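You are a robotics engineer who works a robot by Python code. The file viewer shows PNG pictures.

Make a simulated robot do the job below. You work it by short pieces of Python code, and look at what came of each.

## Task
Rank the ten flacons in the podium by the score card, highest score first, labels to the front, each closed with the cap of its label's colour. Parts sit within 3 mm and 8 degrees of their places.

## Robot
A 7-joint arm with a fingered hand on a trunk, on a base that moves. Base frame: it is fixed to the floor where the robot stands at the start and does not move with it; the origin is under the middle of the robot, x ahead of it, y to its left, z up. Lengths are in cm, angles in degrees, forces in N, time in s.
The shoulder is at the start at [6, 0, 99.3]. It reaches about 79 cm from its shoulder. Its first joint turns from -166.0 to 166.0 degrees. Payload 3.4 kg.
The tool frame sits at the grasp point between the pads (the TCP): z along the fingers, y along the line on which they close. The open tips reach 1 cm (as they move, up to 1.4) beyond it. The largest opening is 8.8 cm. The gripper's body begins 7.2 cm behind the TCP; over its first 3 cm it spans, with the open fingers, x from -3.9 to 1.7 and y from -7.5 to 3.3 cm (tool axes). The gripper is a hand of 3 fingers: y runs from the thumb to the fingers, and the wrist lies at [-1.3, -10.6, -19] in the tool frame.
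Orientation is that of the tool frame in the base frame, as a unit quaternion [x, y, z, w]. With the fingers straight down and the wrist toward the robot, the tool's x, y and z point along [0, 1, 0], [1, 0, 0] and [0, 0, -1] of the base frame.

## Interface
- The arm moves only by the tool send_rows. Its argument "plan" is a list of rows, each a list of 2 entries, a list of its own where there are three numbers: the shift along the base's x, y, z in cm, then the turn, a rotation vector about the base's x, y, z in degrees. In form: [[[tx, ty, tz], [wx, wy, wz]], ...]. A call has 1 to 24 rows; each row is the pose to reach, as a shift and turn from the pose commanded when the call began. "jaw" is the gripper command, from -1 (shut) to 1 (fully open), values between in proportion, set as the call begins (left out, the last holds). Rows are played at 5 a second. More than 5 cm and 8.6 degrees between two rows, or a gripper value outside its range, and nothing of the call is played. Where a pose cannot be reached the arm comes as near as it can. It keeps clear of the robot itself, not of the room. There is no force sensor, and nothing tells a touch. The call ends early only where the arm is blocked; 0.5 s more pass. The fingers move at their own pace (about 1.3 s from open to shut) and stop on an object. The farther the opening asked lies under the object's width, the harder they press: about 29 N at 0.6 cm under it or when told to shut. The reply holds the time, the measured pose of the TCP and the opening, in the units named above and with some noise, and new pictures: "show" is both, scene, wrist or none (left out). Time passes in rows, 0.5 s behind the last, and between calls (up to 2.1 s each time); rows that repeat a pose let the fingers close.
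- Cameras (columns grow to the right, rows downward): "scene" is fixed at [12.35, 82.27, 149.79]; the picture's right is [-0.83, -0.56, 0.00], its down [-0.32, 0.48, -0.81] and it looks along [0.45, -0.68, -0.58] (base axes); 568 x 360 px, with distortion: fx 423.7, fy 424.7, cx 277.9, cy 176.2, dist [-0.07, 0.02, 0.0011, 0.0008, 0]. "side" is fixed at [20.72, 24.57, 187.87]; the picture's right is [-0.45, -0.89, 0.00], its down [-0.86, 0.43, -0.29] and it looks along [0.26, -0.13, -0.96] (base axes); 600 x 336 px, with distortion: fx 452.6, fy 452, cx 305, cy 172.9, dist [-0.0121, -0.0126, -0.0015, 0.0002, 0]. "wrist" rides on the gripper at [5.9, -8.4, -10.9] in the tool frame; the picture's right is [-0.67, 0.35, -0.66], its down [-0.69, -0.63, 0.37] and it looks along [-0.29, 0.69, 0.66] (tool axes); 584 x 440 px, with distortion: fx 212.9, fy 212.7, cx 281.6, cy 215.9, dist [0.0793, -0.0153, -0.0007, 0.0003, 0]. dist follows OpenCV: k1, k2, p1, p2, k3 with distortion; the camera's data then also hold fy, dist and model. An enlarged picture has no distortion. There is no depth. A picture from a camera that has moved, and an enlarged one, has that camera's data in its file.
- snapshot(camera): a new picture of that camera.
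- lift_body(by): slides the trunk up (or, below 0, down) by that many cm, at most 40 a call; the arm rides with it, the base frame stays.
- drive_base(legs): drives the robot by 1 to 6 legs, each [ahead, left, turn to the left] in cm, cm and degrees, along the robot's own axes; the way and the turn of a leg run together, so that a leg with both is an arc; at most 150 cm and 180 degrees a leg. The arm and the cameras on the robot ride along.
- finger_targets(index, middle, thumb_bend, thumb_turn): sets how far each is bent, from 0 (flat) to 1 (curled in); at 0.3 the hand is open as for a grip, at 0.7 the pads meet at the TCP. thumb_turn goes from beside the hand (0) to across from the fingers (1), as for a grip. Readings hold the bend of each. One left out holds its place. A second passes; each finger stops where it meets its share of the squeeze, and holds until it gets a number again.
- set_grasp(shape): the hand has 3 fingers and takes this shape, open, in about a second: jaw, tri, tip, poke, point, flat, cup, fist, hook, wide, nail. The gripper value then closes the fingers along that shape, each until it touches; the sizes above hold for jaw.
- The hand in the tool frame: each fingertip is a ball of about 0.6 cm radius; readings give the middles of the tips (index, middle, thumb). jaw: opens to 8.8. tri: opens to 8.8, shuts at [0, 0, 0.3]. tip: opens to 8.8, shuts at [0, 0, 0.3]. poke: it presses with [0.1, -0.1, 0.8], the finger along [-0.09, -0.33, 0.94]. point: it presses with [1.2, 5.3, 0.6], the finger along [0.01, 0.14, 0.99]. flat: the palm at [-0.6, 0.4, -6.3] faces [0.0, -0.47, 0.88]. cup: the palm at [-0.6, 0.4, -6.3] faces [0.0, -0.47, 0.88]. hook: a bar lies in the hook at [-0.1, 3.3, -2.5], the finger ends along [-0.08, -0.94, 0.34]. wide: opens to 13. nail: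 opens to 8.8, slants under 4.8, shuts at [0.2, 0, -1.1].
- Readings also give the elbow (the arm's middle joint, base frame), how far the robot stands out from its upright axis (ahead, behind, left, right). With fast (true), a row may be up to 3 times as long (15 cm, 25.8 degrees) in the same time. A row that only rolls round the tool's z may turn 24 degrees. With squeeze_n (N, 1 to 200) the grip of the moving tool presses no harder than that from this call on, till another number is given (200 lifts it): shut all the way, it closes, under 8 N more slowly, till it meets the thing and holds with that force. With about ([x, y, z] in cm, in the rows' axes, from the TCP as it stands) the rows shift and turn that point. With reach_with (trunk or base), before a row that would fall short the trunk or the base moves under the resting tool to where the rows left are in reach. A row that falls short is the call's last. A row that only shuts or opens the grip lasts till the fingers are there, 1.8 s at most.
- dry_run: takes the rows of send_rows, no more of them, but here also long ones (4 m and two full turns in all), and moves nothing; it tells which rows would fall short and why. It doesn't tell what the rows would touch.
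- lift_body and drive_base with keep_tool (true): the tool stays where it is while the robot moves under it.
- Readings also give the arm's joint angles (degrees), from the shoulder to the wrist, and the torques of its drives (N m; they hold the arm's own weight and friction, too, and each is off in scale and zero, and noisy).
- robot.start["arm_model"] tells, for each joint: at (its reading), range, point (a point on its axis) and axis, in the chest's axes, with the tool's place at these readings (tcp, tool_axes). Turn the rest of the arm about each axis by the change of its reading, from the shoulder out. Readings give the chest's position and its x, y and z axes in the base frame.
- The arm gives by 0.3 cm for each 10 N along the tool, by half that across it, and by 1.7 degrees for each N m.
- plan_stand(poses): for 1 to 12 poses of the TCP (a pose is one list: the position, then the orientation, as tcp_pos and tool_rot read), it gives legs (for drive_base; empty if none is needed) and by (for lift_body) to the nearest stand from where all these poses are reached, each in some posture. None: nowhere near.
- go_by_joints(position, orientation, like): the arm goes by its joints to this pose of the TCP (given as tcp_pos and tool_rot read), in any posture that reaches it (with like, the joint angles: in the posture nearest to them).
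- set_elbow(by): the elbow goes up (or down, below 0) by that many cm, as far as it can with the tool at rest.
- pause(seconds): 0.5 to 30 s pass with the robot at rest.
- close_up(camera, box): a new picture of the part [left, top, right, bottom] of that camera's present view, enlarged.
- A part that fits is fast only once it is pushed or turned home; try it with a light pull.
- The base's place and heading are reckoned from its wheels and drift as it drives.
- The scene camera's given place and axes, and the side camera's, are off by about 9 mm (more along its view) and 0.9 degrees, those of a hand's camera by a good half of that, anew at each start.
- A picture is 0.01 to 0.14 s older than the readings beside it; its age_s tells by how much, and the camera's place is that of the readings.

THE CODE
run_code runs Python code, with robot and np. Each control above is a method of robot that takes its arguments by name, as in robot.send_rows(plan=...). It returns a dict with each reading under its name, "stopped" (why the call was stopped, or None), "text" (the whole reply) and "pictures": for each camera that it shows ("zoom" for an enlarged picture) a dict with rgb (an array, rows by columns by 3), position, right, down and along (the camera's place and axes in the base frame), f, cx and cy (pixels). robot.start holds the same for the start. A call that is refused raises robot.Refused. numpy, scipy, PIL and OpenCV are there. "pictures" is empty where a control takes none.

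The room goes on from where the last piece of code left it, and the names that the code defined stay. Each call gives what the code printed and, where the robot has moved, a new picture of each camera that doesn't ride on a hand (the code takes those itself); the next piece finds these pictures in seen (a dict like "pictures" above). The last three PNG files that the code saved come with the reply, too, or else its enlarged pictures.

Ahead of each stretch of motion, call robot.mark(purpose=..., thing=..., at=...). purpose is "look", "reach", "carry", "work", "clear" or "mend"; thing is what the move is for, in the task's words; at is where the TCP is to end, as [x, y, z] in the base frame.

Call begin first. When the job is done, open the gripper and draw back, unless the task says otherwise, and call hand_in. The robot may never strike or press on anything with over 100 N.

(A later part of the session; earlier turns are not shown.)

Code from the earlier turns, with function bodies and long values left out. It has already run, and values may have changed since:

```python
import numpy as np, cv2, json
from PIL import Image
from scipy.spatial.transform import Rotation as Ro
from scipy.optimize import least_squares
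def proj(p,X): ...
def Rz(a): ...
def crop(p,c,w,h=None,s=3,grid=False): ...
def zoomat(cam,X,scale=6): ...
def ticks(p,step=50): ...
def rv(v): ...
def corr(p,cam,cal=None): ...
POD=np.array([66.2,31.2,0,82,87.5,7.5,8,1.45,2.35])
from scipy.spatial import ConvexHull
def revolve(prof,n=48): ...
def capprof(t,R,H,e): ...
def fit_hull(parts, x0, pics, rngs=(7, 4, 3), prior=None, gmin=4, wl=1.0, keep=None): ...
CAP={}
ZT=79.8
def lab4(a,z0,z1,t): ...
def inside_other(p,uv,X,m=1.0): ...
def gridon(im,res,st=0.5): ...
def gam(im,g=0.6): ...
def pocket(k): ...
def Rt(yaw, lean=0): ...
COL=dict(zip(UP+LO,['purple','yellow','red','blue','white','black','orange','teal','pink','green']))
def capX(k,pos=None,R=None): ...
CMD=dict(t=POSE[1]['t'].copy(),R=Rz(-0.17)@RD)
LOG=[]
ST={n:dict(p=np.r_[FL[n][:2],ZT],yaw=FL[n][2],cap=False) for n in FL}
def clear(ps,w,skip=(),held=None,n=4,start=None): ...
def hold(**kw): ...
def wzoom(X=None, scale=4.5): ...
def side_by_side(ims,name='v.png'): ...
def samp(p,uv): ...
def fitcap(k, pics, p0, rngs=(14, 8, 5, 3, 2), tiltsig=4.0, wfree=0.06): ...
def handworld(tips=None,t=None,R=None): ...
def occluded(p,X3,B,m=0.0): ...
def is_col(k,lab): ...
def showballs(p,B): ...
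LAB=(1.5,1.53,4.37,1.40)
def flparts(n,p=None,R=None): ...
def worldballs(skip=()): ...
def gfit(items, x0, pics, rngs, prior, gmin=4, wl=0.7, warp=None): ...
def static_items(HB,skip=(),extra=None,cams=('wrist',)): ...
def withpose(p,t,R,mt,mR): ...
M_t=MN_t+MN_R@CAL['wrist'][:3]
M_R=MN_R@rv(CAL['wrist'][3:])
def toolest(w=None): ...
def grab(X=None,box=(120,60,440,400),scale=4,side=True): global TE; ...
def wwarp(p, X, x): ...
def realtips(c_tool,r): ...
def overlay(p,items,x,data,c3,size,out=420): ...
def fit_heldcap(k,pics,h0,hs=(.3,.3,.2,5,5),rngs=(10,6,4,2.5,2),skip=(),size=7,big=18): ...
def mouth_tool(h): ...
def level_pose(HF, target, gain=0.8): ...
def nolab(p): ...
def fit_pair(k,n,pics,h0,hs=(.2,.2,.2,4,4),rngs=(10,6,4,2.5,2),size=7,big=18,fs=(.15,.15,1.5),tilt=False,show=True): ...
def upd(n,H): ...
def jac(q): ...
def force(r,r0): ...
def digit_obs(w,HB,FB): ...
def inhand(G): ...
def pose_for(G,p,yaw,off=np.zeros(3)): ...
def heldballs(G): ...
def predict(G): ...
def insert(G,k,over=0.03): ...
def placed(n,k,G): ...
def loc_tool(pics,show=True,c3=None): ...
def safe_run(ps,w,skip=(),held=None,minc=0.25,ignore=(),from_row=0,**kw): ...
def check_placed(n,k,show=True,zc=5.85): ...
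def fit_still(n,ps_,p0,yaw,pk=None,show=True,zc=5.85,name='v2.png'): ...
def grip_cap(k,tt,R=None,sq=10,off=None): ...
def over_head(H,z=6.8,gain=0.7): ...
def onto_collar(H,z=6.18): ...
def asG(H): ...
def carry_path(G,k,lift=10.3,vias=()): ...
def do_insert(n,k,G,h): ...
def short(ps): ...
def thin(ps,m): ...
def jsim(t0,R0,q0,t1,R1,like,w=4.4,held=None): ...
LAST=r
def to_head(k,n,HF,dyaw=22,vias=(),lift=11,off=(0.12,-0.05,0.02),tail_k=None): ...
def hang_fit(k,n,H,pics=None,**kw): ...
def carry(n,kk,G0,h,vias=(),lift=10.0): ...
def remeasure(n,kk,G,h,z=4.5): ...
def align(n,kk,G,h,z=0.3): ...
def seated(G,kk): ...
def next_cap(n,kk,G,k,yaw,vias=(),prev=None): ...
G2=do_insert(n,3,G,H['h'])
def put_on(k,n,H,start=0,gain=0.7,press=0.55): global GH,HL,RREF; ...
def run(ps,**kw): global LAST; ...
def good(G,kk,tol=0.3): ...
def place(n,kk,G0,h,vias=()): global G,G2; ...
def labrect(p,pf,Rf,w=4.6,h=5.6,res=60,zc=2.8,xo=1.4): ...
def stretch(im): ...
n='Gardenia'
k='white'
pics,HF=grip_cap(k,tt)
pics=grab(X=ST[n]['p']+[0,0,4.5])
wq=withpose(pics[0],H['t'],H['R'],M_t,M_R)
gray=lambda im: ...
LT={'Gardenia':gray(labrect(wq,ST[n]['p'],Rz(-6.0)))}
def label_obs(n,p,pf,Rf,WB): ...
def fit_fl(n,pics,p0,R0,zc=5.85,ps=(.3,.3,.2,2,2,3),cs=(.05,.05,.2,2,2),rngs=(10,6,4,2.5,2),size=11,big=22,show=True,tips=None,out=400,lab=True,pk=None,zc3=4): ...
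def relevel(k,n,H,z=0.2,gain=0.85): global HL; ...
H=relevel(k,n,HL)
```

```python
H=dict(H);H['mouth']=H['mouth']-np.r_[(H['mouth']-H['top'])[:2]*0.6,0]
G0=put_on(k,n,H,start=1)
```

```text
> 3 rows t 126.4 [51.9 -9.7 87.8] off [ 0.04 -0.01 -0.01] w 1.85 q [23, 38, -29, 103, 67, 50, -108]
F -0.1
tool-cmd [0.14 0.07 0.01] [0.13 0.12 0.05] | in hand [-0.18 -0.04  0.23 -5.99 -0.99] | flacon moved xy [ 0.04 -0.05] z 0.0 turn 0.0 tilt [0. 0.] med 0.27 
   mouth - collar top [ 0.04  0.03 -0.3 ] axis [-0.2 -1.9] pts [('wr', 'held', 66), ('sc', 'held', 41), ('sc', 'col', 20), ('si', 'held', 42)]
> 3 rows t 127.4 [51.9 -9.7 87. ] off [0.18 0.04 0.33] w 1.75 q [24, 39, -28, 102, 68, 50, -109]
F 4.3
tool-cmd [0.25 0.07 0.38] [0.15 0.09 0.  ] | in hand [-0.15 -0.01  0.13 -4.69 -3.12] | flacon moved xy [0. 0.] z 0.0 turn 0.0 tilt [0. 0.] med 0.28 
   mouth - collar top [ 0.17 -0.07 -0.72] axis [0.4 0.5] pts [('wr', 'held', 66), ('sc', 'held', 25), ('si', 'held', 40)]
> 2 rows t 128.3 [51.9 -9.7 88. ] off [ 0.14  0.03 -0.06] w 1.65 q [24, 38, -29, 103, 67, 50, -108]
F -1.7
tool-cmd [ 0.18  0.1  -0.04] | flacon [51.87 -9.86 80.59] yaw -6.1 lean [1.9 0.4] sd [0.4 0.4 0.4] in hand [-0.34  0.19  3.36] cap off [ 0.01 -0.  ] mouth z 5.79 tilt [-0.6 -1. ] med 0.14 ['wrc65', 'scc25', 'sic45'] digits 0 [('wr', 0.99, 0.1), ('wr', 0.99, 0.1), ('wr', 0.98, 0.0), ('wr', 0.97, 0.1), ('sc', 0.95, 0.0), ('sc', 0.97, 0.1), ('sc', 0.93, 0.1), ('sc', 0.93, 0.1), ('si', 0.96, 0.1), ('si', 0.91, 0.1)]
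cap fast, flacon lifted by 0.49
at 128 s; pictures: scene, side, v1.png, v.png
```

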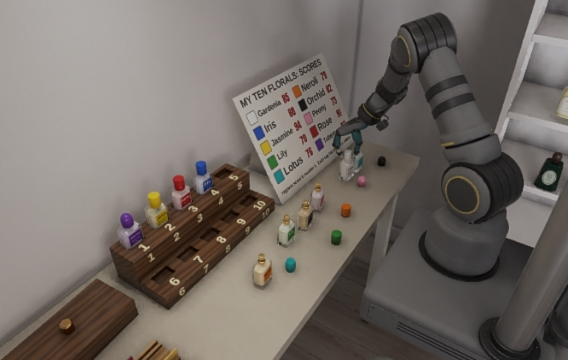

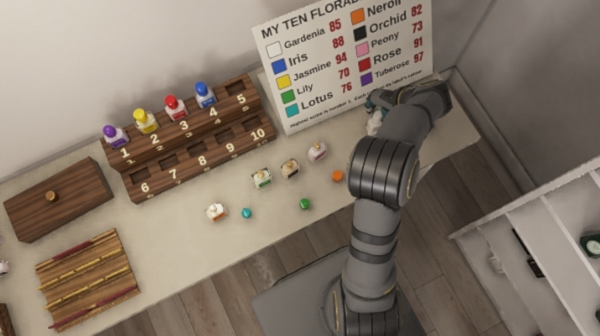

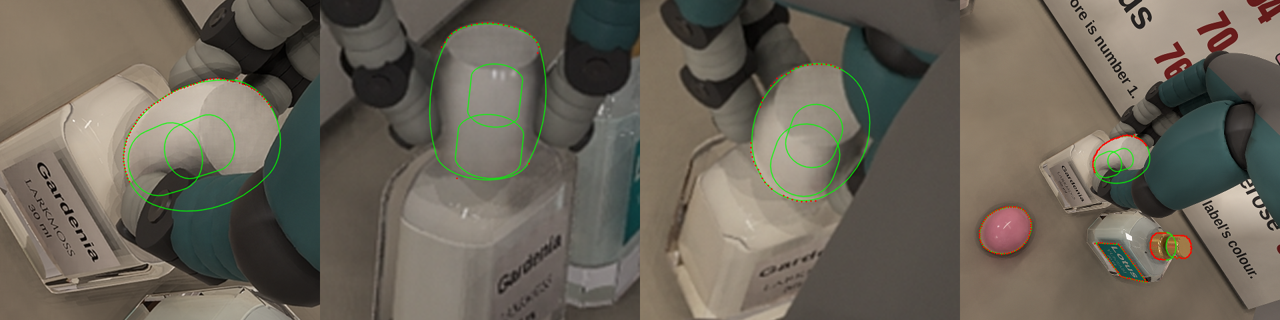

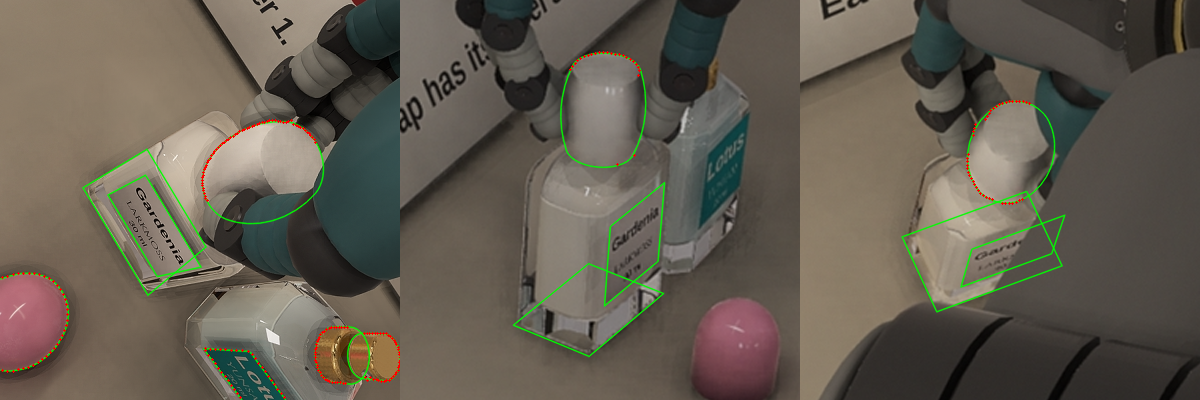

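```python
ok=place(n,5,G0,HL['h'],vias=[(58,16.5,10)])
```

```text
17 every row is in reach [(0.6, 'podup', 15, 84), (1.41, 'Lotus', 0, 93), (1.84, 'table', 0, 99), (2.27, 'pink', 0, 87), (2.33, 'wall', 15, 15)]
> 17 rows t 132.5 [73.7 17.4 97. ] off [ 0.05 -0.04 -0.06] w 1.72 q [-10, 44, -23, 71, 47, 45, -51]
tool-cmd [ 0.13  0.06 -0.05] | flacon [73.93 17.32 89.58] yaw -0.8 lean [ 0.1 -0.7] sd [0.4 0.4 0.5] in hand [-0.36  0.21  3.36] cap off [ 0. -0.] mouth z 5.84 tilt [-0.8 -2.3] med 0.13 ['wrc61', 'scc33', 'sic24'] digits 2 [('wr', 0.98, 0.1), ('wr', 0.97, 0.2), ('wr', 0.98, 0.1), ('wr', 0.96, 0.1), ('sc', 0.96, 0.1), ('sc', 0.97, 0.1), ('sc', 0.96, 0.1), ('sc', 0.93, 0.1)]
   base - pocket top [0.03 0.1  0.55]
> 5 rows t 133.9 [73.7 17.4 95.1] off [-0.02  0.06 -0.03] w 1.75 q [-9, 45, -22, 73, 48, 42, -54]
F 0.7
tool-cmd [ 0.05  0.12 -0.01] | flacon [73.83 17.31 87.72] yaw -0.1 lean [-0.2 -0.4] sd [0.4 0.4 0.5] in hand [-0.36  0.2   3.35] cap off [-0.11 -0.02] mouth z 6.07 tilt [-2.6 -3.9] med 0.19 ['wrc57', 'scc24', 'sic19'] digits 2 [('wr', 0.98, 0.1), ('wr', 0.99, 0.4), ('wr', 0.95, 0.2), ('wr', 0.93, 0.1), ('sc', 0.95, 0.1), ('sc', 0.97, 0.3), ('sc', 0.96, 0.1), ('sc', 0.92, 0.2), ('si', 0.84, 0.6)]
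   base - pocket top [-0.07  0.09 -1.31]
seated True
at 134 s; pictures: scene, side, v.png
```

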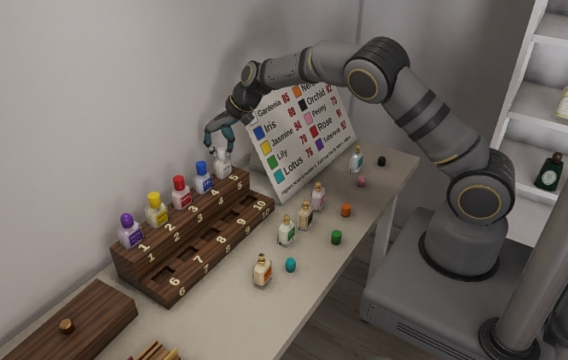

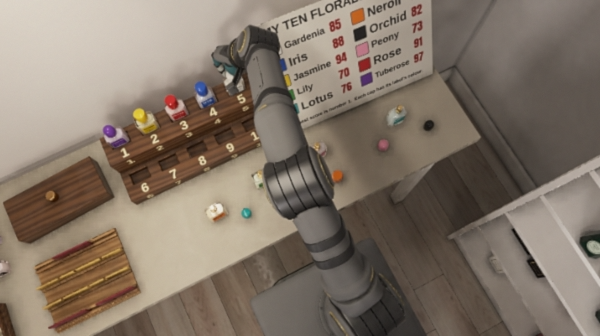

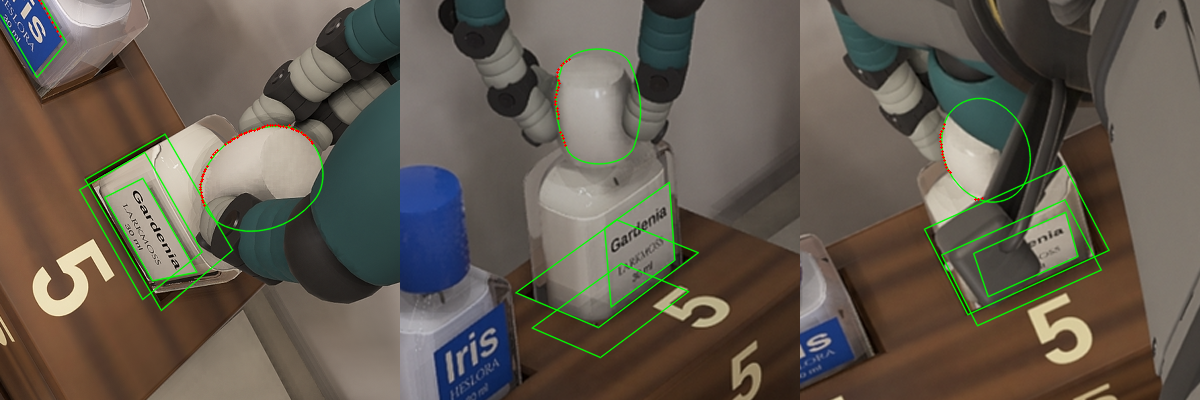

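```python
CAPOFF=np.array([-0.08,0.0,1.52])
tt=next_cap(n,5,G2,'black',45,vias=[((56,12,99),Rt(28),10)])
ps_=[]
for cam in ('scene','side'):
    s=corr(zoomat(cam,pocket(1)+[0,0,6]),cam);s.update(cam=cam,rs=1,step=1.5);ps_.append(s)
ZS=np.array([0,.1,.6,1.2,1.6,1.9,2.2,2.45,2.62,2.74]);r0_=np.array([1.17,1.21,1.21,1.21,1.2,1.15,1.02,.84,.62,.38])
pf=lambda x:[(r,z) for r,z in zip(x[3:13],ZS)]+[(0.1,x[13])]
x0=np.r_[pocket(1)+[.09,.03,-1.32+5.8],r0_,2.82]
x,m,_=fit_hull(lambda x:[revolve(pf(x))+x[:3]],x0,ps_,rngs=(4,3,2),prior=lambda x:(x[2:]-x0[2:])*np.r_[30,[8]*10,8])
print(x[:3]-pocket(1),np.round(pf(x),2).tolist(),m);print(np.round(capprof('dome',*CAP['purple'][3:6]),2).tolist());print(CAP['pink'],CAP['black'])
DOME=pf(x)
```

```text
chain ok [(0.47, 'table', 16, 11), (0.72, 'Gardenia', 0, 11), (1.35, 'Lotus', 16, 15), (1.9, 'wall', 0, 15)]
> 1 rows t 135.3 [73.7 17.4 95.1] off [ 0.02 -0.07 -0.07] w 4.29 q [-9, 45, -22, 73, 48, 42, -54]
16 every row is in reach [(0.72, 'Gardenia', 0, 11), (1.29, 'black', 15, 11), (1.9, 'wall', 0, 15), (1.96, 'Lotus', 15, 19), (2.73, 'card', 0, 67)]
> 16 rows t 139.8 [ 46.1 -22.2  84.6] off [-0.15 -0.02  0.07] w 4.3 q [48, 64, -28, 62, 60, 83, -132]
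tool-cmd [-0.03  0.02  0.09] corr [ 0.17  0.06 -0.03 -0.02  0.3  -0.03] med 0.32 n 178
Gardenia base - pocket [-0.12  0.11 -1.29] yaw 0.8 lean [ 0.1 -0.4] cap off [ 0.03 -0.02] mouth 5.74 tilt [-0.9  0.6] med 0.3 [('sc', 'cap', 61), ('sc', 'lab', 54), ('si', 'cap', 67), ('si', 'lab', 62)]
[0.00962272 0.04637145 4.46511479] [[1.19, 0.0], [1.22, 0.1], [1.21, 0.6], [1.22, 1.2], [1.21, 1.6], [1.14, 1.9], [1.01, 2.2], [0.84, 2.45], [0.64, 2.62], [0.38, 2.74], [0.1, 2.82]] 0.15972563400306422
[[1.21, 0.0], [1.21, 1.55], [1.18, 1.8], [1.12, 2.03], [1.01, 2.25], [0.87, 2.44], [0.69, 2.6], [0.49, 2.72], [0.27, 2.8], [0.04, 2.83]]
[46.89584284 -9.48859561 80.10152673  1.2439067   2.84464198  1.47454895] [ 46.2486544  -22.28733371  80.10640788   1.17963621   2.83257316   1.26555754]
at 140 s; pictures: scene, side, v2.png
```

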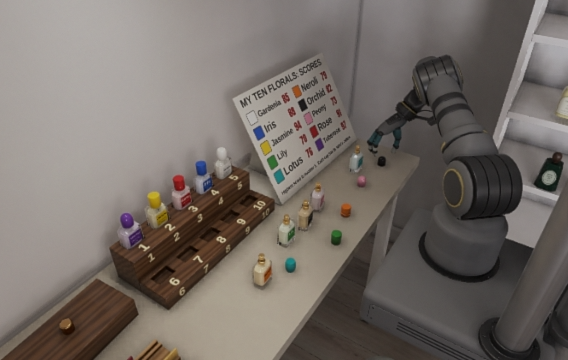

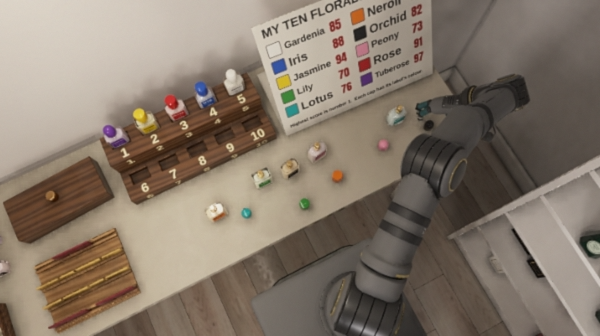

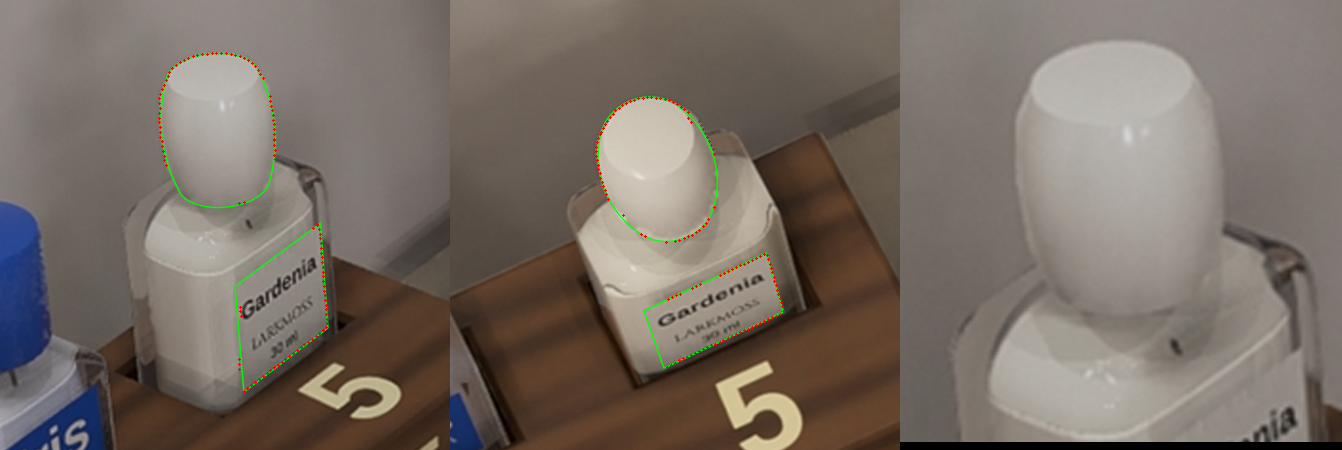

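```python
for kk_ in ('pink','black'): CAP[kk_][3:6]=CAP['purple'][3:6]
for dy in (45,52,60): print(dy,[clear([(pocket(j)+[0,0,6.0],Rt(dy))],3.5,(),start=dict(t=pocket(j)+[0,0,12],R=Rt(dy)),n=2) for j in (6,10)])
n='Orchid';k='black'
pics,HF=grip_cap(k,tt);Image.open('v.png').resize((1260,315)).save('v1.png');HF['h'][3:]*=0.3
if abs(HF['h'][0]+.12)<.2: H=to_head(k,n,HF,dyaw=52,vias=[((47,-5,93),Rt(52),10)],tail_k=6)
```

```text
45 [[(-0.2, 'podup', 0, 23), (2.1, 'Tuberose', 0, 15)], [(-0.2, 'podup', 0, 23), (2.1, 'Gardenia', 0, 15)]]
52 [[(-0.07, 'podup', 0, 23), (2.45, 'Tuberose', 0, 15)], [(-0.07, 'podup', 0, 23), (2.45, 'Gardenia', 0, 15)]]
60 [[(0.11, 'podup', 0, 23), (2.94, 'Tuberose', 0, 15)], [(0.11, 'podup', 0, 23), (2.94, 'Gardenia', 0, 15)]]
4 every row is in reach [(0.38, 'table', 3, 11), (1.34, 'Lotus', 2, 15), (8.22, 'pink', 3, 5), (8.91, 'card', 3, 19), (22.37, 'orange', 3, 3)]
> 4 rows t 141.1 [ 46.2 -22.2  81.5] off [ 0.1   0.05 -0.01] w 4.3 q [49, 69, -26, 60, 61, 80, -133]
> 1 rows t 142.7 [ 46.2 -22.2  81.5] off [ 0.08  0.07 -0.02] w 1.5 q [49, 69, -26, 60, 61, 80, -133]
tool corr [ 0.11  0.07 -0.01 -0.02  0.05 -0.21] tool-cmd [ 0.15  0.13 -0.  ] | in hand [-0.06 -0.39  0.17  3.5  -2.6 ] sd [0.02 0.02 0.03 1.21 0.91] med 0.35 
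   mouth [ 46.12 -22.53  80.07] axis [0.6 4.4] pts [('wrist', 'held', 39), ('wrist', 'pink', 44), ('wrist', 'Lotus', 39), ('wrist', 'Lotus', 37), ('wrist', 'Lotus', 61), ('scene', 'held', 53), ('side', 'held', 48)]
chain ok [(-0.23, 'podup', 1, 23), (2.35, 'Tuberose', 1, 15), (5.05, 'podlow', 1, 11)]
13 every row is in reach [(0.25, 'Orchid', 10, 84), (3.41, 'Peony', 7, 84), (3.5, 'Lotus', 0, 21), (3.74, 'Lily', 10, 11), (5.2, 'table', 0, 84)]
> 13 rows t 146.4 [51.3 14.5 90. ] off [0.33 0.08 0.22] w 1.51 q [5, 20, -16, 124, 62, 49, -126]
tool-cmd [0.32 0.15 0.16] [0.05 0.27 0.03] | in hand [-0.17 -0.37  0.16  4.28 -5.62] | flacon moved xy [0.01 0.01] z 0.0 turn -0.0 tilt [ 0. -0.] med 0.23 
   mouth - collar top [0.34 0.03 2.05] axis [-2.2  6.6] pts [('wr', 'held', 39), ('wr', 'col', 62), ('wr', 'lab', 69), ('sc', 'held', 70), ('sc', 'noz', 16), ('sc', 'col', 50), ('sc', 'lab', 56), ('si', 'held', 22), ('si', 'col', 41)]
at 146 s; pictures: scene, side, v1.png, v.png
```

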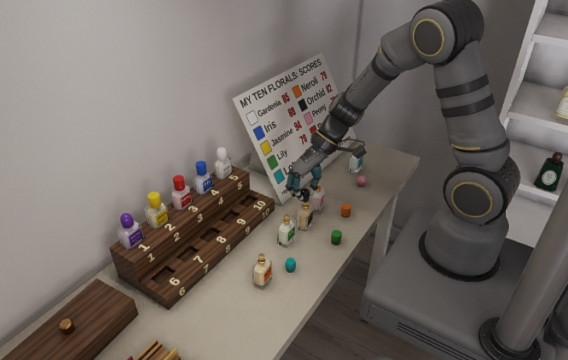

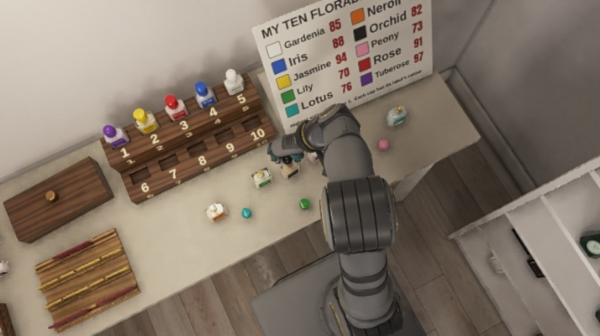

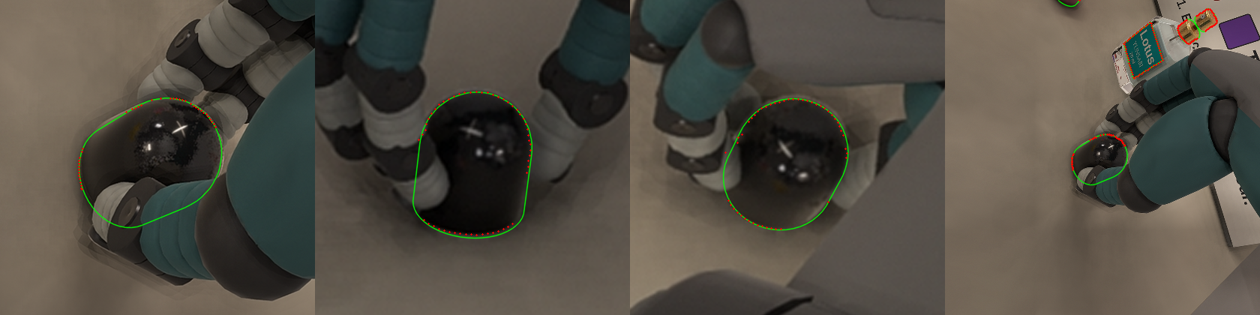

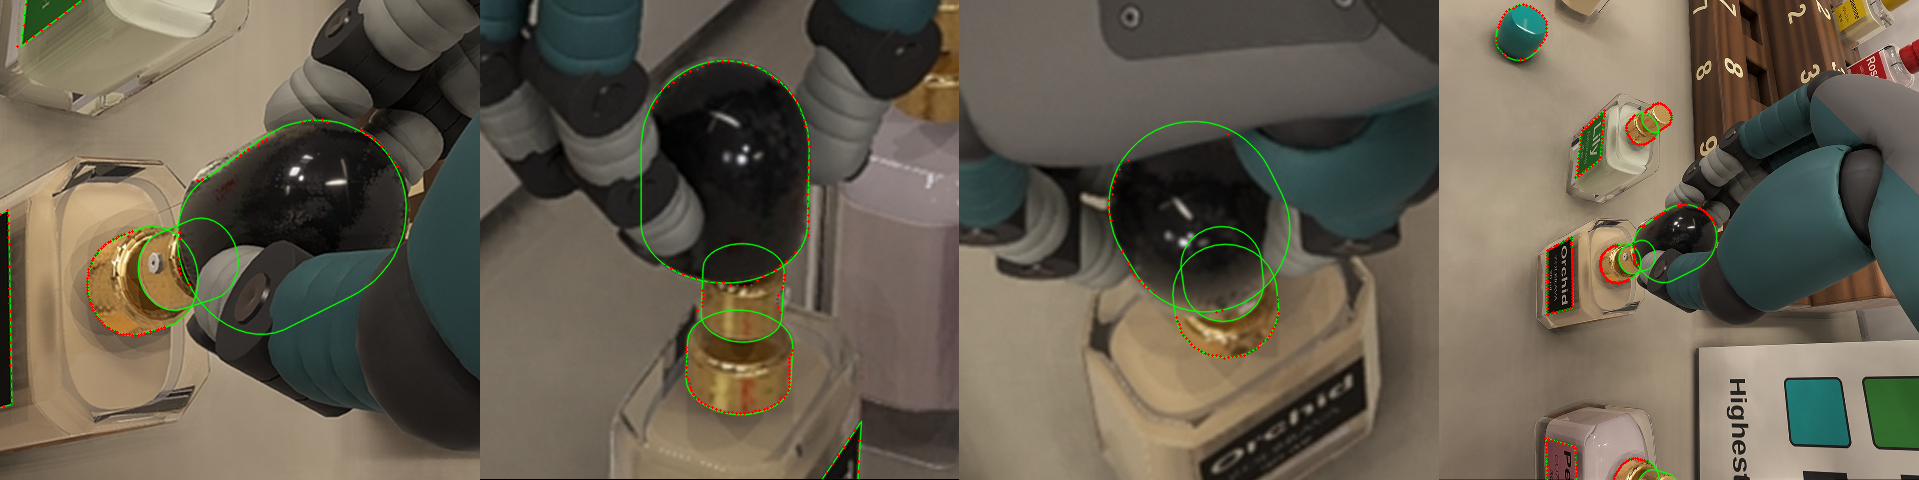

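```python
def hover_fix(k,n,H,gain=0.85):
    b,Rn=level_pose(H,H['top']+[0,0,1.7],gain)
    run([((b+CMD['t'])/2,Ro.from_matrix([Rn,CMD['R']]).mean().as_matrix()),(b,Rn)])
    pics=grab(X=ST[n]['p']+[0,0,7.5]);return fit_pair(k,n,pics,H['h'],hs=(.1,.1,.1,2,2),fs=(.02,.02,.3))
H=hover_fix(k,n,H)
```

```text
> 2 rows t 147.6 [51.  14.4 89.7] off [ 0.15 -0.1   0.08] w 1.51 q [6, 24, -19, 121, 64, 57, -128]
tool-cmd [ 0.22 -0.04  0.12] [-0.02  0.23  0.01] | in hand [-0.18 -0.37  0.16  5.2  -8.44] | flacon moved xy [0.01 0.01] z 0.01 turn -0.0 tilt [ 0. -0.] med 0.22 
   mouth - collar top [-0.04 -0.24  1.67] axis [-2.4  3.1] pts [('wr', 'held', 37), ('wr', 'col', 45), ('wr', 'lab', 71), ('sc', 'held', 70), ('sc', 'noz', 6), ('sc', 'col', 50), ('sc', 'lab', 56), ('si', 'held', 48), ('si', 'col', 30)]
at 148 s; pictures: scene, side, v.png
```

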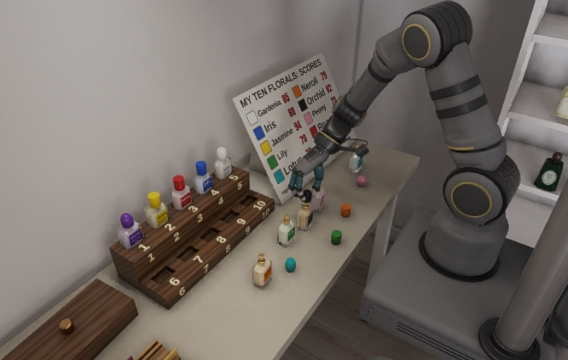

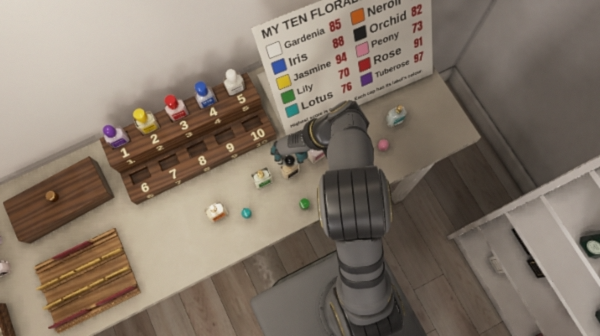

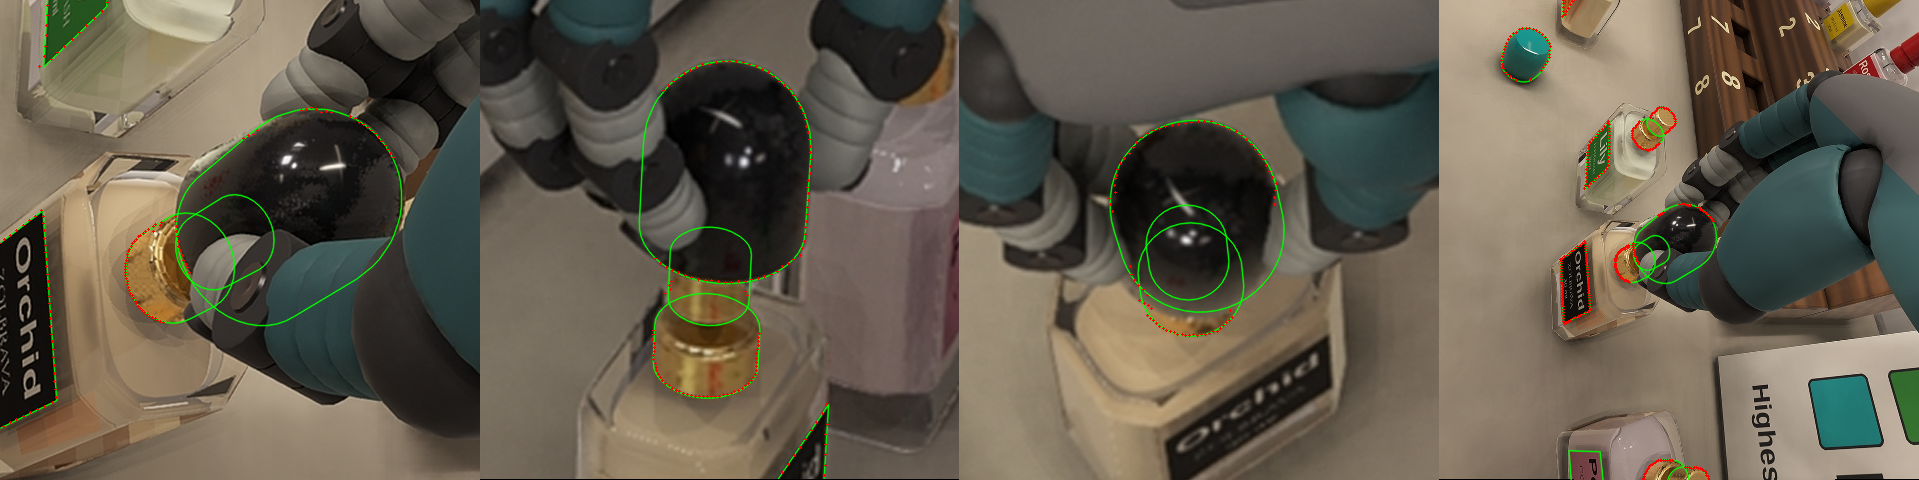

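```python
cc=H['mouth']+H['ax']*1.3
wq=withpose(wzoom([0,-.3,0.3],6),H['t'],H['R'],M_t,M_R);sq=corr(zoomat('scene',cc),'scene');dq=corr(zoomat('side',cc),'side')
BK=[]
for p in (wq,sq,dq):
    w_=int(4.4*p['f']/((cc-p['position'])@p['along']));BK.append(crop(nolab(p),proj(p,cc),w_,w_,600/w_))
side_by_side([ticks(dict(rgb=gam(b['rgb'],.55))) for b in BK],'v1.png')
```

```text
at 148 s; pictures: v1.png
```

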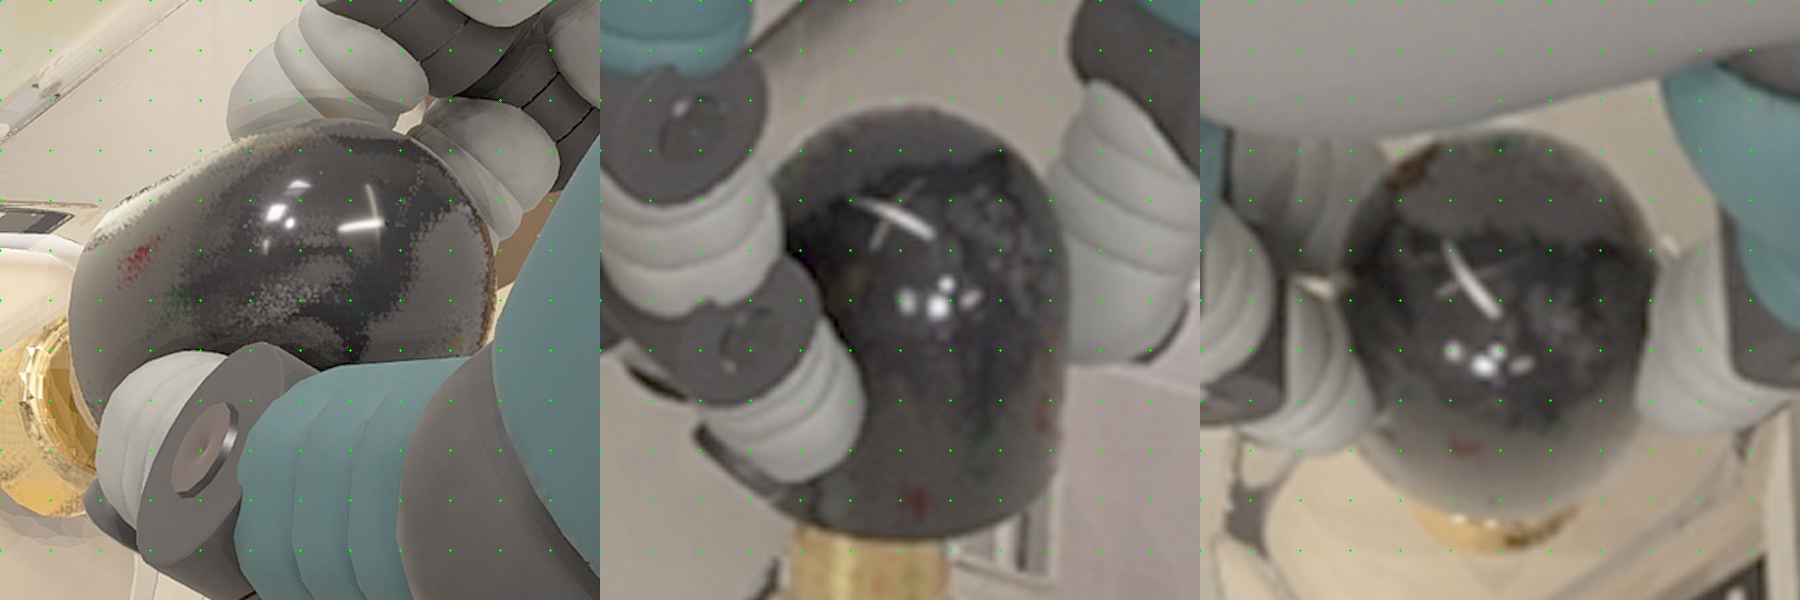

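```python
PP=[np.array([(69,320),(72,285),(82,250),(100,220),(130,197),(170,174),(220,149),(270,129),(330,120),(380,125),(430,150),(470,195),(492,250),(495,300),(73,365),(90,415)],float),
np.array([(920,102),(850,113),(800,148),(980,115),(1030,158),(1060,220),(1070,290),(1066,380),(1060,450),(1035,500),(980,530),(915,541),(850,535),(800,517)],float)-[600,0],
np.array([(1505,126),(1560,137),(1615,175),(1650,235),(1440,140),(1380,180),(1345,240),(1510,516),(1450,507),(1400,480),(1570,498),(1620,452),(1365,440)],float)-[1200,0]]
def manual_fit(k,BK,PP,H):
    X0=capX(k,np.zeros(3))-[0,0,1.3];c0=H['mouth']+1.3*H['ax']
    def X(x): return X0@rv([x[3],x[4],0]).T+c0+x[:3]
    def res(x):
        o=[]
        for i,(p,P) in enumerate(zip(BK,PP)):
            E=ConvexHull(proj(p,X(x)+(x[5:8] if i==0 else 0))).equations;o.append((P@E[:,:2].T+E[:,2]).max(1)/3)
        return np.concatenate(o+[x[5:8]/0.03])
    s=least_squares(res,np.zeros(8),diff_step=None,x_scale=[.1,.1,.1,2,2,.1,.1,.1]);x=s.x;Rc=rv([x[3],x[4],0]);ax=Rc[:,2];mouth=c0+x[:3]-1.3*ax
    a=H['R'].T@ax;h=np.r_[(c0+x[:3]-H['t'])@H['R'],np.degrees(a[1]),-np.degrees(a[0])]
    print('mouth-top',(mouth-H['top']).round(2),'axis',np.degrees(ax[:2]).round(1),'h',h.round(2),'rms px',(3*np.sqrt(np.mean(s.fun[:-3]**2))).round(1),x[5:].round(2))
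    H2=dict(H);H2.update(mouth=mouth,ax=ax,h=h);return H2
HM=manual_fit(k,BK,PP,H)
```

```text
mouth-top [-0.1  -0.09  1.72] axis [-0.6 -3.1] h [-0.15 -0.37  0.1   0.77 -3.64] rms px 3.6 [-0.01  0.01  0.  ]
at 148 s; pictures: none, as the robot has not moved
```

```python
_is_col=is_col;NOHELD=set()
def is_col(k,lab): return np.zeros(len(lab),bool) if k in NOHELD else _is_col(k,lab)
NOHELD.add('black')
pics=grab(X=ST[n]['p']+[0,0,7.5]);H=fit_pair(k,n,pics,HM['h'],fs=(.02,.02,.3),show=False)
dh=(HM['mouth']-H['mouth'])@H['R'];print('shift of h',dh.round(2));h=HM['h'].copy();h[:3]+=dh
H=fit_pair(k,n,pics,h,fs=(.02,.02,.3),show=False)
robot.mark(purpose='work',thing='press the black cap onto the Orchid flacon',at=np.r_[CMD['t'][:2],ZT+7.2].round(2).tolist())
RREF=LAST;r=run(over_head(H,gain=0.9));print('F',force(r,RREF))
pics=grab(X=ST[n]['p']+[0,0,6.5]);H=fit_pair(k,n,pics,h,fs=(.05,.05,.4))
```

```text
tool-cmd [ 0.23 -0.04  0.11] [-0.    0.28  0.03] | in hand [-0.15 -0.37  0.1   0.77 -3.64] | flacon moved xy [0.01 0.01] z 0.0 turn -0.0 tilt [ 0. -0.] med 0.2 
   mouth - collar top [-0.1  -0.09  1.72] axis [-0.5 -3.2] pts [('wr', 'col', 46), ('wr', 'lab', 71), ('sc', 'noz', 8), ('sc', 'col', 50), ('sc', 'lab', 56), ('si', 'col', 25)]
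shift of h [ 0.01 -0.   -0.  ]
tool-cmd [ 0.23 -0.04  0.11] [-0.    0.28  0.03] | in hand [-0.14 -0.37  0.1   0.77 -3.64] | flacon moved xy [0.01 0.01] z 0.0 turn -0.0 tilt [ 0. -0.] med 0.2 
   mouth - collar top [-0.1  -0.09  1.73] axis [-0.5 -3.2] pts [('wr', 'col', 46), ('wr', 'lab', 71), ('sc', 'noz', 8), ('sc', 'col', 50), ('sc', 'lab', 56), ('si', 'col', 24)]
> 5 rows t 148.8 [51.1 14.5 88.2] off [0.12 0.03 0.06] w 1.27 q [4, 25, -18, 122, 65, 53, -129]
F 0.1
tool-cmd [0.12 0.05 0.1 ] [-0.13  0.24 -0.01] | in hand [-0.14 -0.37  0.1   0.77 -3.64] | flacon moved xy [ 0.   -0.01] z 0.01 turn 0.0 tilt [ 0. -0.] med 0.15 
   mouth - collar top [-0.09  0.11  0.27] axis [-0.3 -0.2] pts [('wr', 'col', 17), ('wr', 'lab', 75), ('sc', 'col', 33), ('sc', 'lab', 56)]
at 149 s; pictures: scene, side, v.png
```

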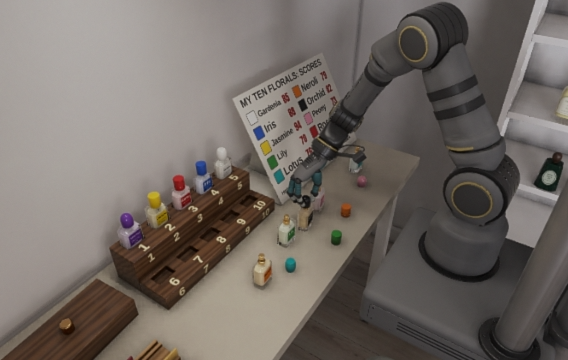

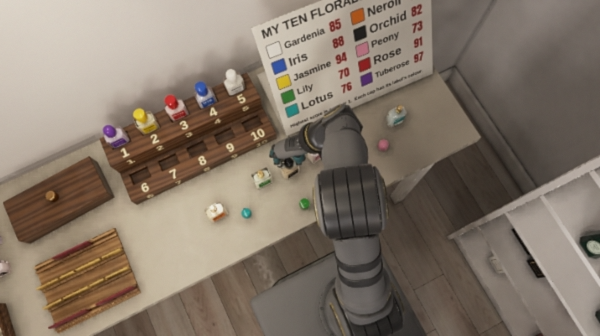

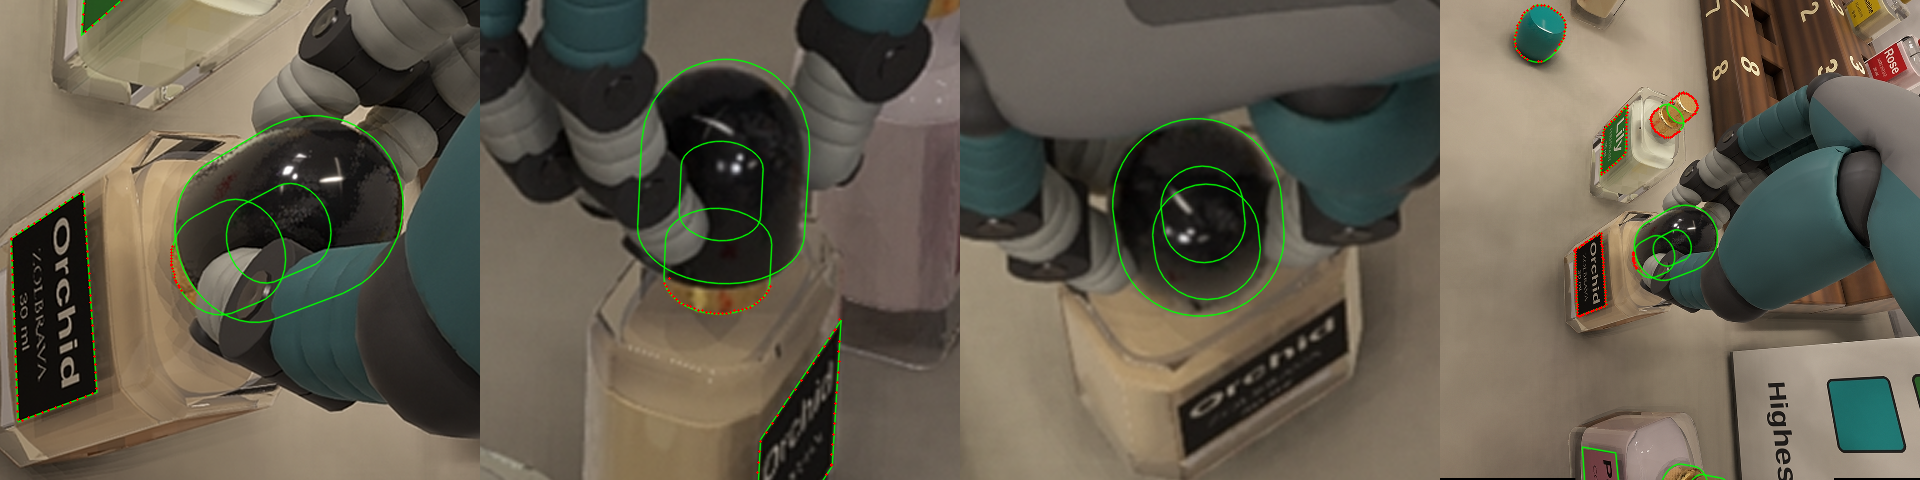

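```python
for L in LOG[-5:]: print(L['r']['time_s'],L['r']['width'],L['r']['fingertips'],L['r']['bend'])
cc=H['mouth']+H['ax']*1.3
wq=withpose(wzoom([0,-.3,0.3],6),H['t'],H['R'],M_t,M_R);sq=corr(zoomat('scene',cc),'scene');dq=corr(zoomat('side',cc),'side')
BK=[]
for p in (wq,sq,dq):
    w_=int(4.4*p['f']/((cc-p['position'])@p['along']));BK.append(crop(nolab(p),proj(p,cc),w_,w_,600/w_))
side_by_side([ticks(dict(rgb=gam(b['rgb'],.55))) for b in BK],'v1.png')
```

```text
141.1 4.3 [[0.48, 2.86, 0.39], [-0.91, 2.83, 0.33], [-0.07, -2.99, 0.33]] [0.5, 0.5, 0.5, 1.0]
142.7 1.5 [[0.45, 1.11, 0.4], [-0.93, 1.07, 0.3], [-0.02, -1.86, 0.28]] [0.65, 0.66, 0.59, 1.0]
146.4 1.51 [[0.5, 1.08, 0.32], [-0.9, 0.96, 0.32], [-0.01, -1.86, 0.23]] [0.66, 0.66, 0.58, 1.0]
147.6 1.51 [[0.5, 1.08, 0.32], [-0.9, 0.96, 0.32], [-0.01, -1.86, 0.23]] [0.66, 0.66, 0.58, 1.0]
148.8 1.27 [[0.53, 1.1, 0.4], [-0.96, 1.11, 0.4], [-0.11, -1.82, 0.33]] [0.66, 0.66, 0.6, 1.0]
at 149 s; pictures: v1.png
```

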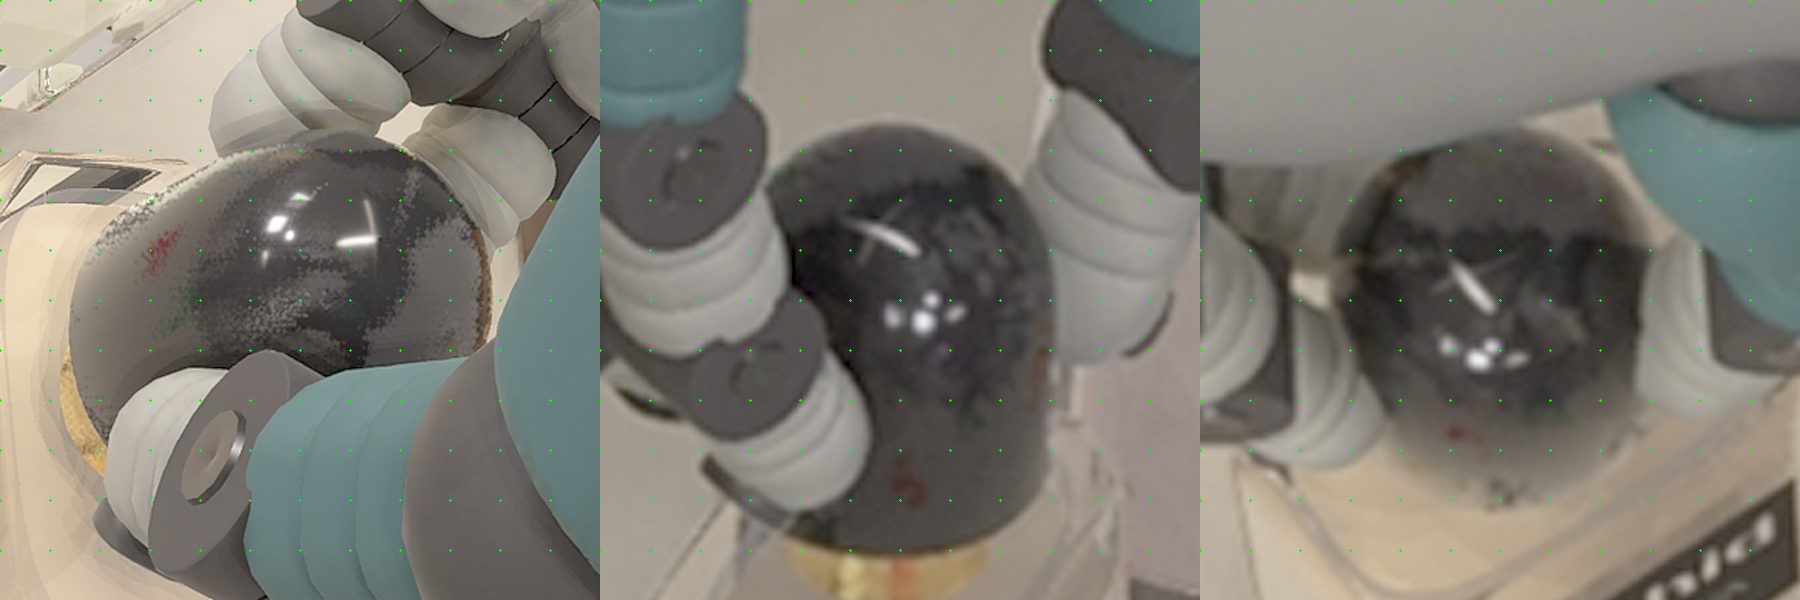

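```python
PP=[np.array([(70,320),(75,283),(88,248),(108,217),(140,196),(180,174),(225,153),(275,137),(330,129),(380,135),(430,162),(468,205),(488,255),(492,305),(75,365),(92,420)],float),
np.array([(890,122),(830,136),(785,168),(950,135),(1005,172),(1040,225),(1053,290),(1053,380),(1050,460),(1025,513),(970,544),(900,555),(835,548),(790,530)],float)-[600,0],
np.array([(1500,125),(1560,140),(1615,180),(1650,240),(1375,180),(1340,235),(1500,512),(1560,497),(1615,455),(1440,503),(1390,470)],float)-[1200,0]]
HM=manual_fit(k,BK,PP,H)
```

```text
mouth-top [-0.04  0.19  0.15] axis [ 0.4 -2. ] h [-0.19 -0.3   0.22 -0.47 -2.17] rms px 3.4 [0.02 0.01 0.02]
at 149 s; pictures: none, as the robot has not moved
```

```python
t0=CMD['t']+[.05,-.16,0];R=CMD['R']
r=run([(t0,R),(t0-[0,0,.15],R),(t0-[0,0,.5],R)]);print('F',force(r,RREF),r['fingertips'])
pics=grab(X=ST[n]['p']+[0,0,6.5]);H=fit_pair(k,n,pics,HM['h'],fs=(.05,.05,.4))
```

```text
> 3 rows t 149.9 [51.2 14.4 87.7] off [0.16 0.07 0.03] w 1.34 q [5, 26, -18, 122, 65, 52, -130]
F 0.2 [[0.53, 1.1, 0.4], [-0.96, 1.11, 0.4], [0.03, -1.79, 0.2]]
tool-cmd [0.16 0.1  0.09] [-0.11  0.27 -0.06] | in hand [-0.19 -0.3   0.22 -0.47 -2.17] | flacon moved xy [ 0.   -0.01] z 0.0 turn 0.1 tilt [ 0. -0.] med 0.15 
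   mouth - collar top [ 0.05  0.07 -0.35] axis [ 0.3 -2. ] pts [('wr', 'lab', 76), ('sc', 'lab', 57)]
at 150 s; pictures: scene, side, v.png
```

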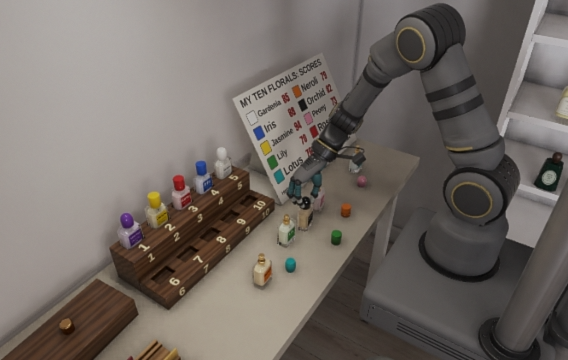

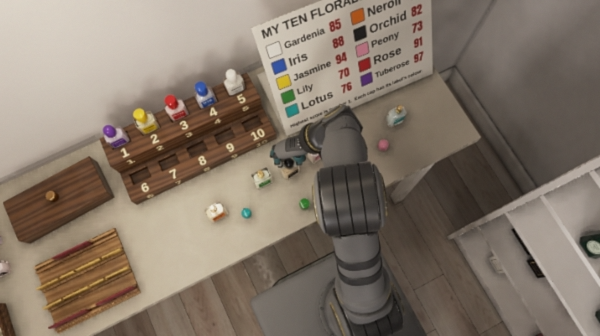

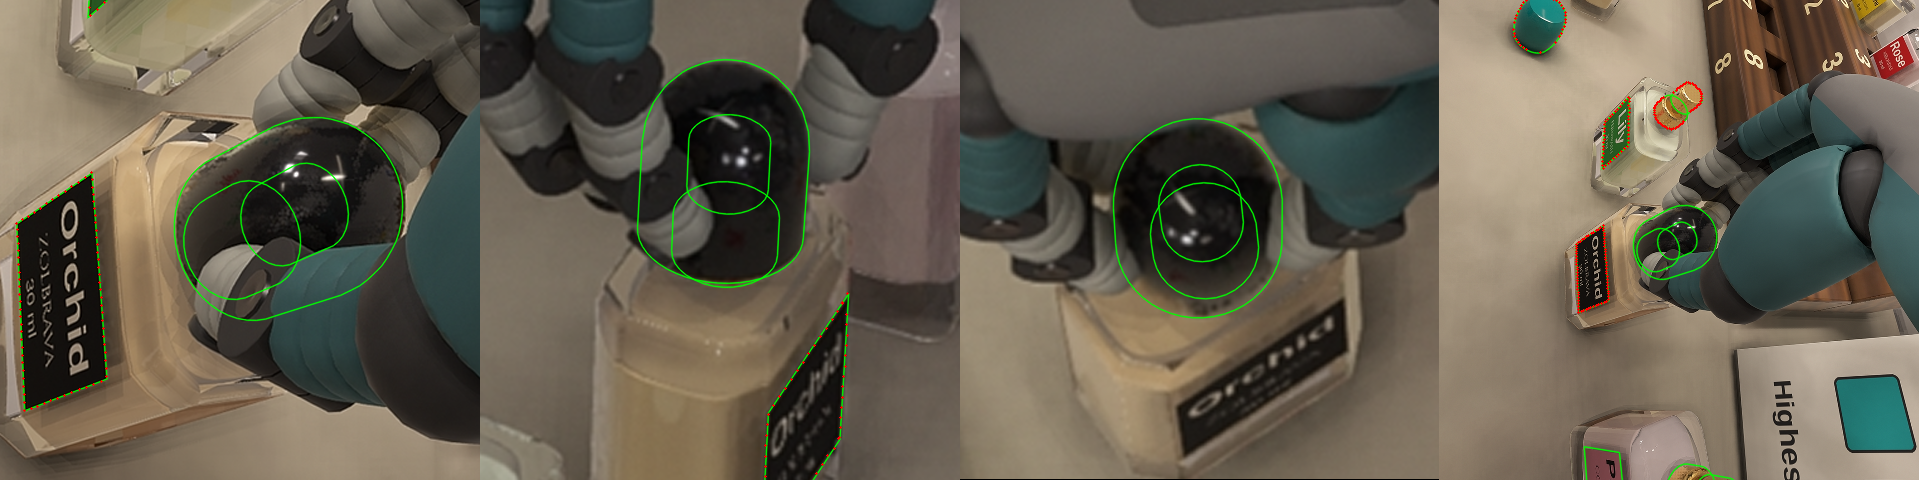

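```python
t0=CMD['t']+[-.03,-.04,0];R=CMD['R']
r=run([(t0-[0,0,z],R) for z in (.28,.56,.8)]);F=force(r,RREF);print('F',F,r['fingertips'])
pics=grab(X=ST[n]['p']+[0,0,6.5]);H=fit_pair(k,n,pics,HM['h'],fs=(.05,.05,.4));Image.open('v.png').resize((1280,320)).save('v1.png')
if F>3.5 and r['width']>0.9:
    tp=CMD['t'].copy()
    robot.mark(purpose='work',thing='try the black cap with a light pull',at=(tp+[0,0,1]).round(2).tolist())
    r=run([(tp+[0,0,z],R) for z in (.5,.95)]);print('F',force(r,RREF),r['fingertips'])
    G0=hang_fit(k,n,H);print('lift',G0['p'][2]-ZT)
```

```text
> 3 rows t 151.0 [51.2 14.3 86.9] off [0.09 0.12 0.33] w 1.36 q [5, 27, -18, 122, 66, 52, -131]
F 7.1 [[0.4, 1.05, 0.37], [-0.99, 0.98, 0.29], [0.09, -1.8, 0.44]]
tool-cmd [0.17 0.11 0.39] [-0.09  0.17 -0.05] | in hand [-0.19 -0.3   0.22 -0.47 -2.17] | flacon moved xy [ 0.02 -0.02] z 0.0 turn -0.1 tilt [0. 0.] med 0.18 
   mouth - collar top [ 0.01  0.05 -0.84] axis [ 0.1 -2.1] pts [('wr', 'lab', 78), ('sc', 'lab', 56)]
> 2 rows t 152.1 [51.2 14.3 87.9] off [ 0.11  0.03 -0.02] w 1.4 q [5, 26, -18, 122, 65, 52, -130]
F -1.4 [[0.51, 0.89, 0.4], [-0.95, 0.96, 0.27], [0.08, -1.86, 0.26]]
tool-cmd [ 0.09  0.01 -0.06] | flacon [51.12 13.99 80.55] yaw 8.7 lean [ 0.9 -0.7] sd [0.3 0.1 0.2] in hand [-0.34 -0.44  3.23] cap off [0. 0.] mouth z 5.85 tilt [0. 0.] med 0.18 ['wrl118', 'scl84', 'sil76'] digits 0 []
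lift 0.4427513624443691
at 152 s; pictures: scene, side, v1.png, v.png
```

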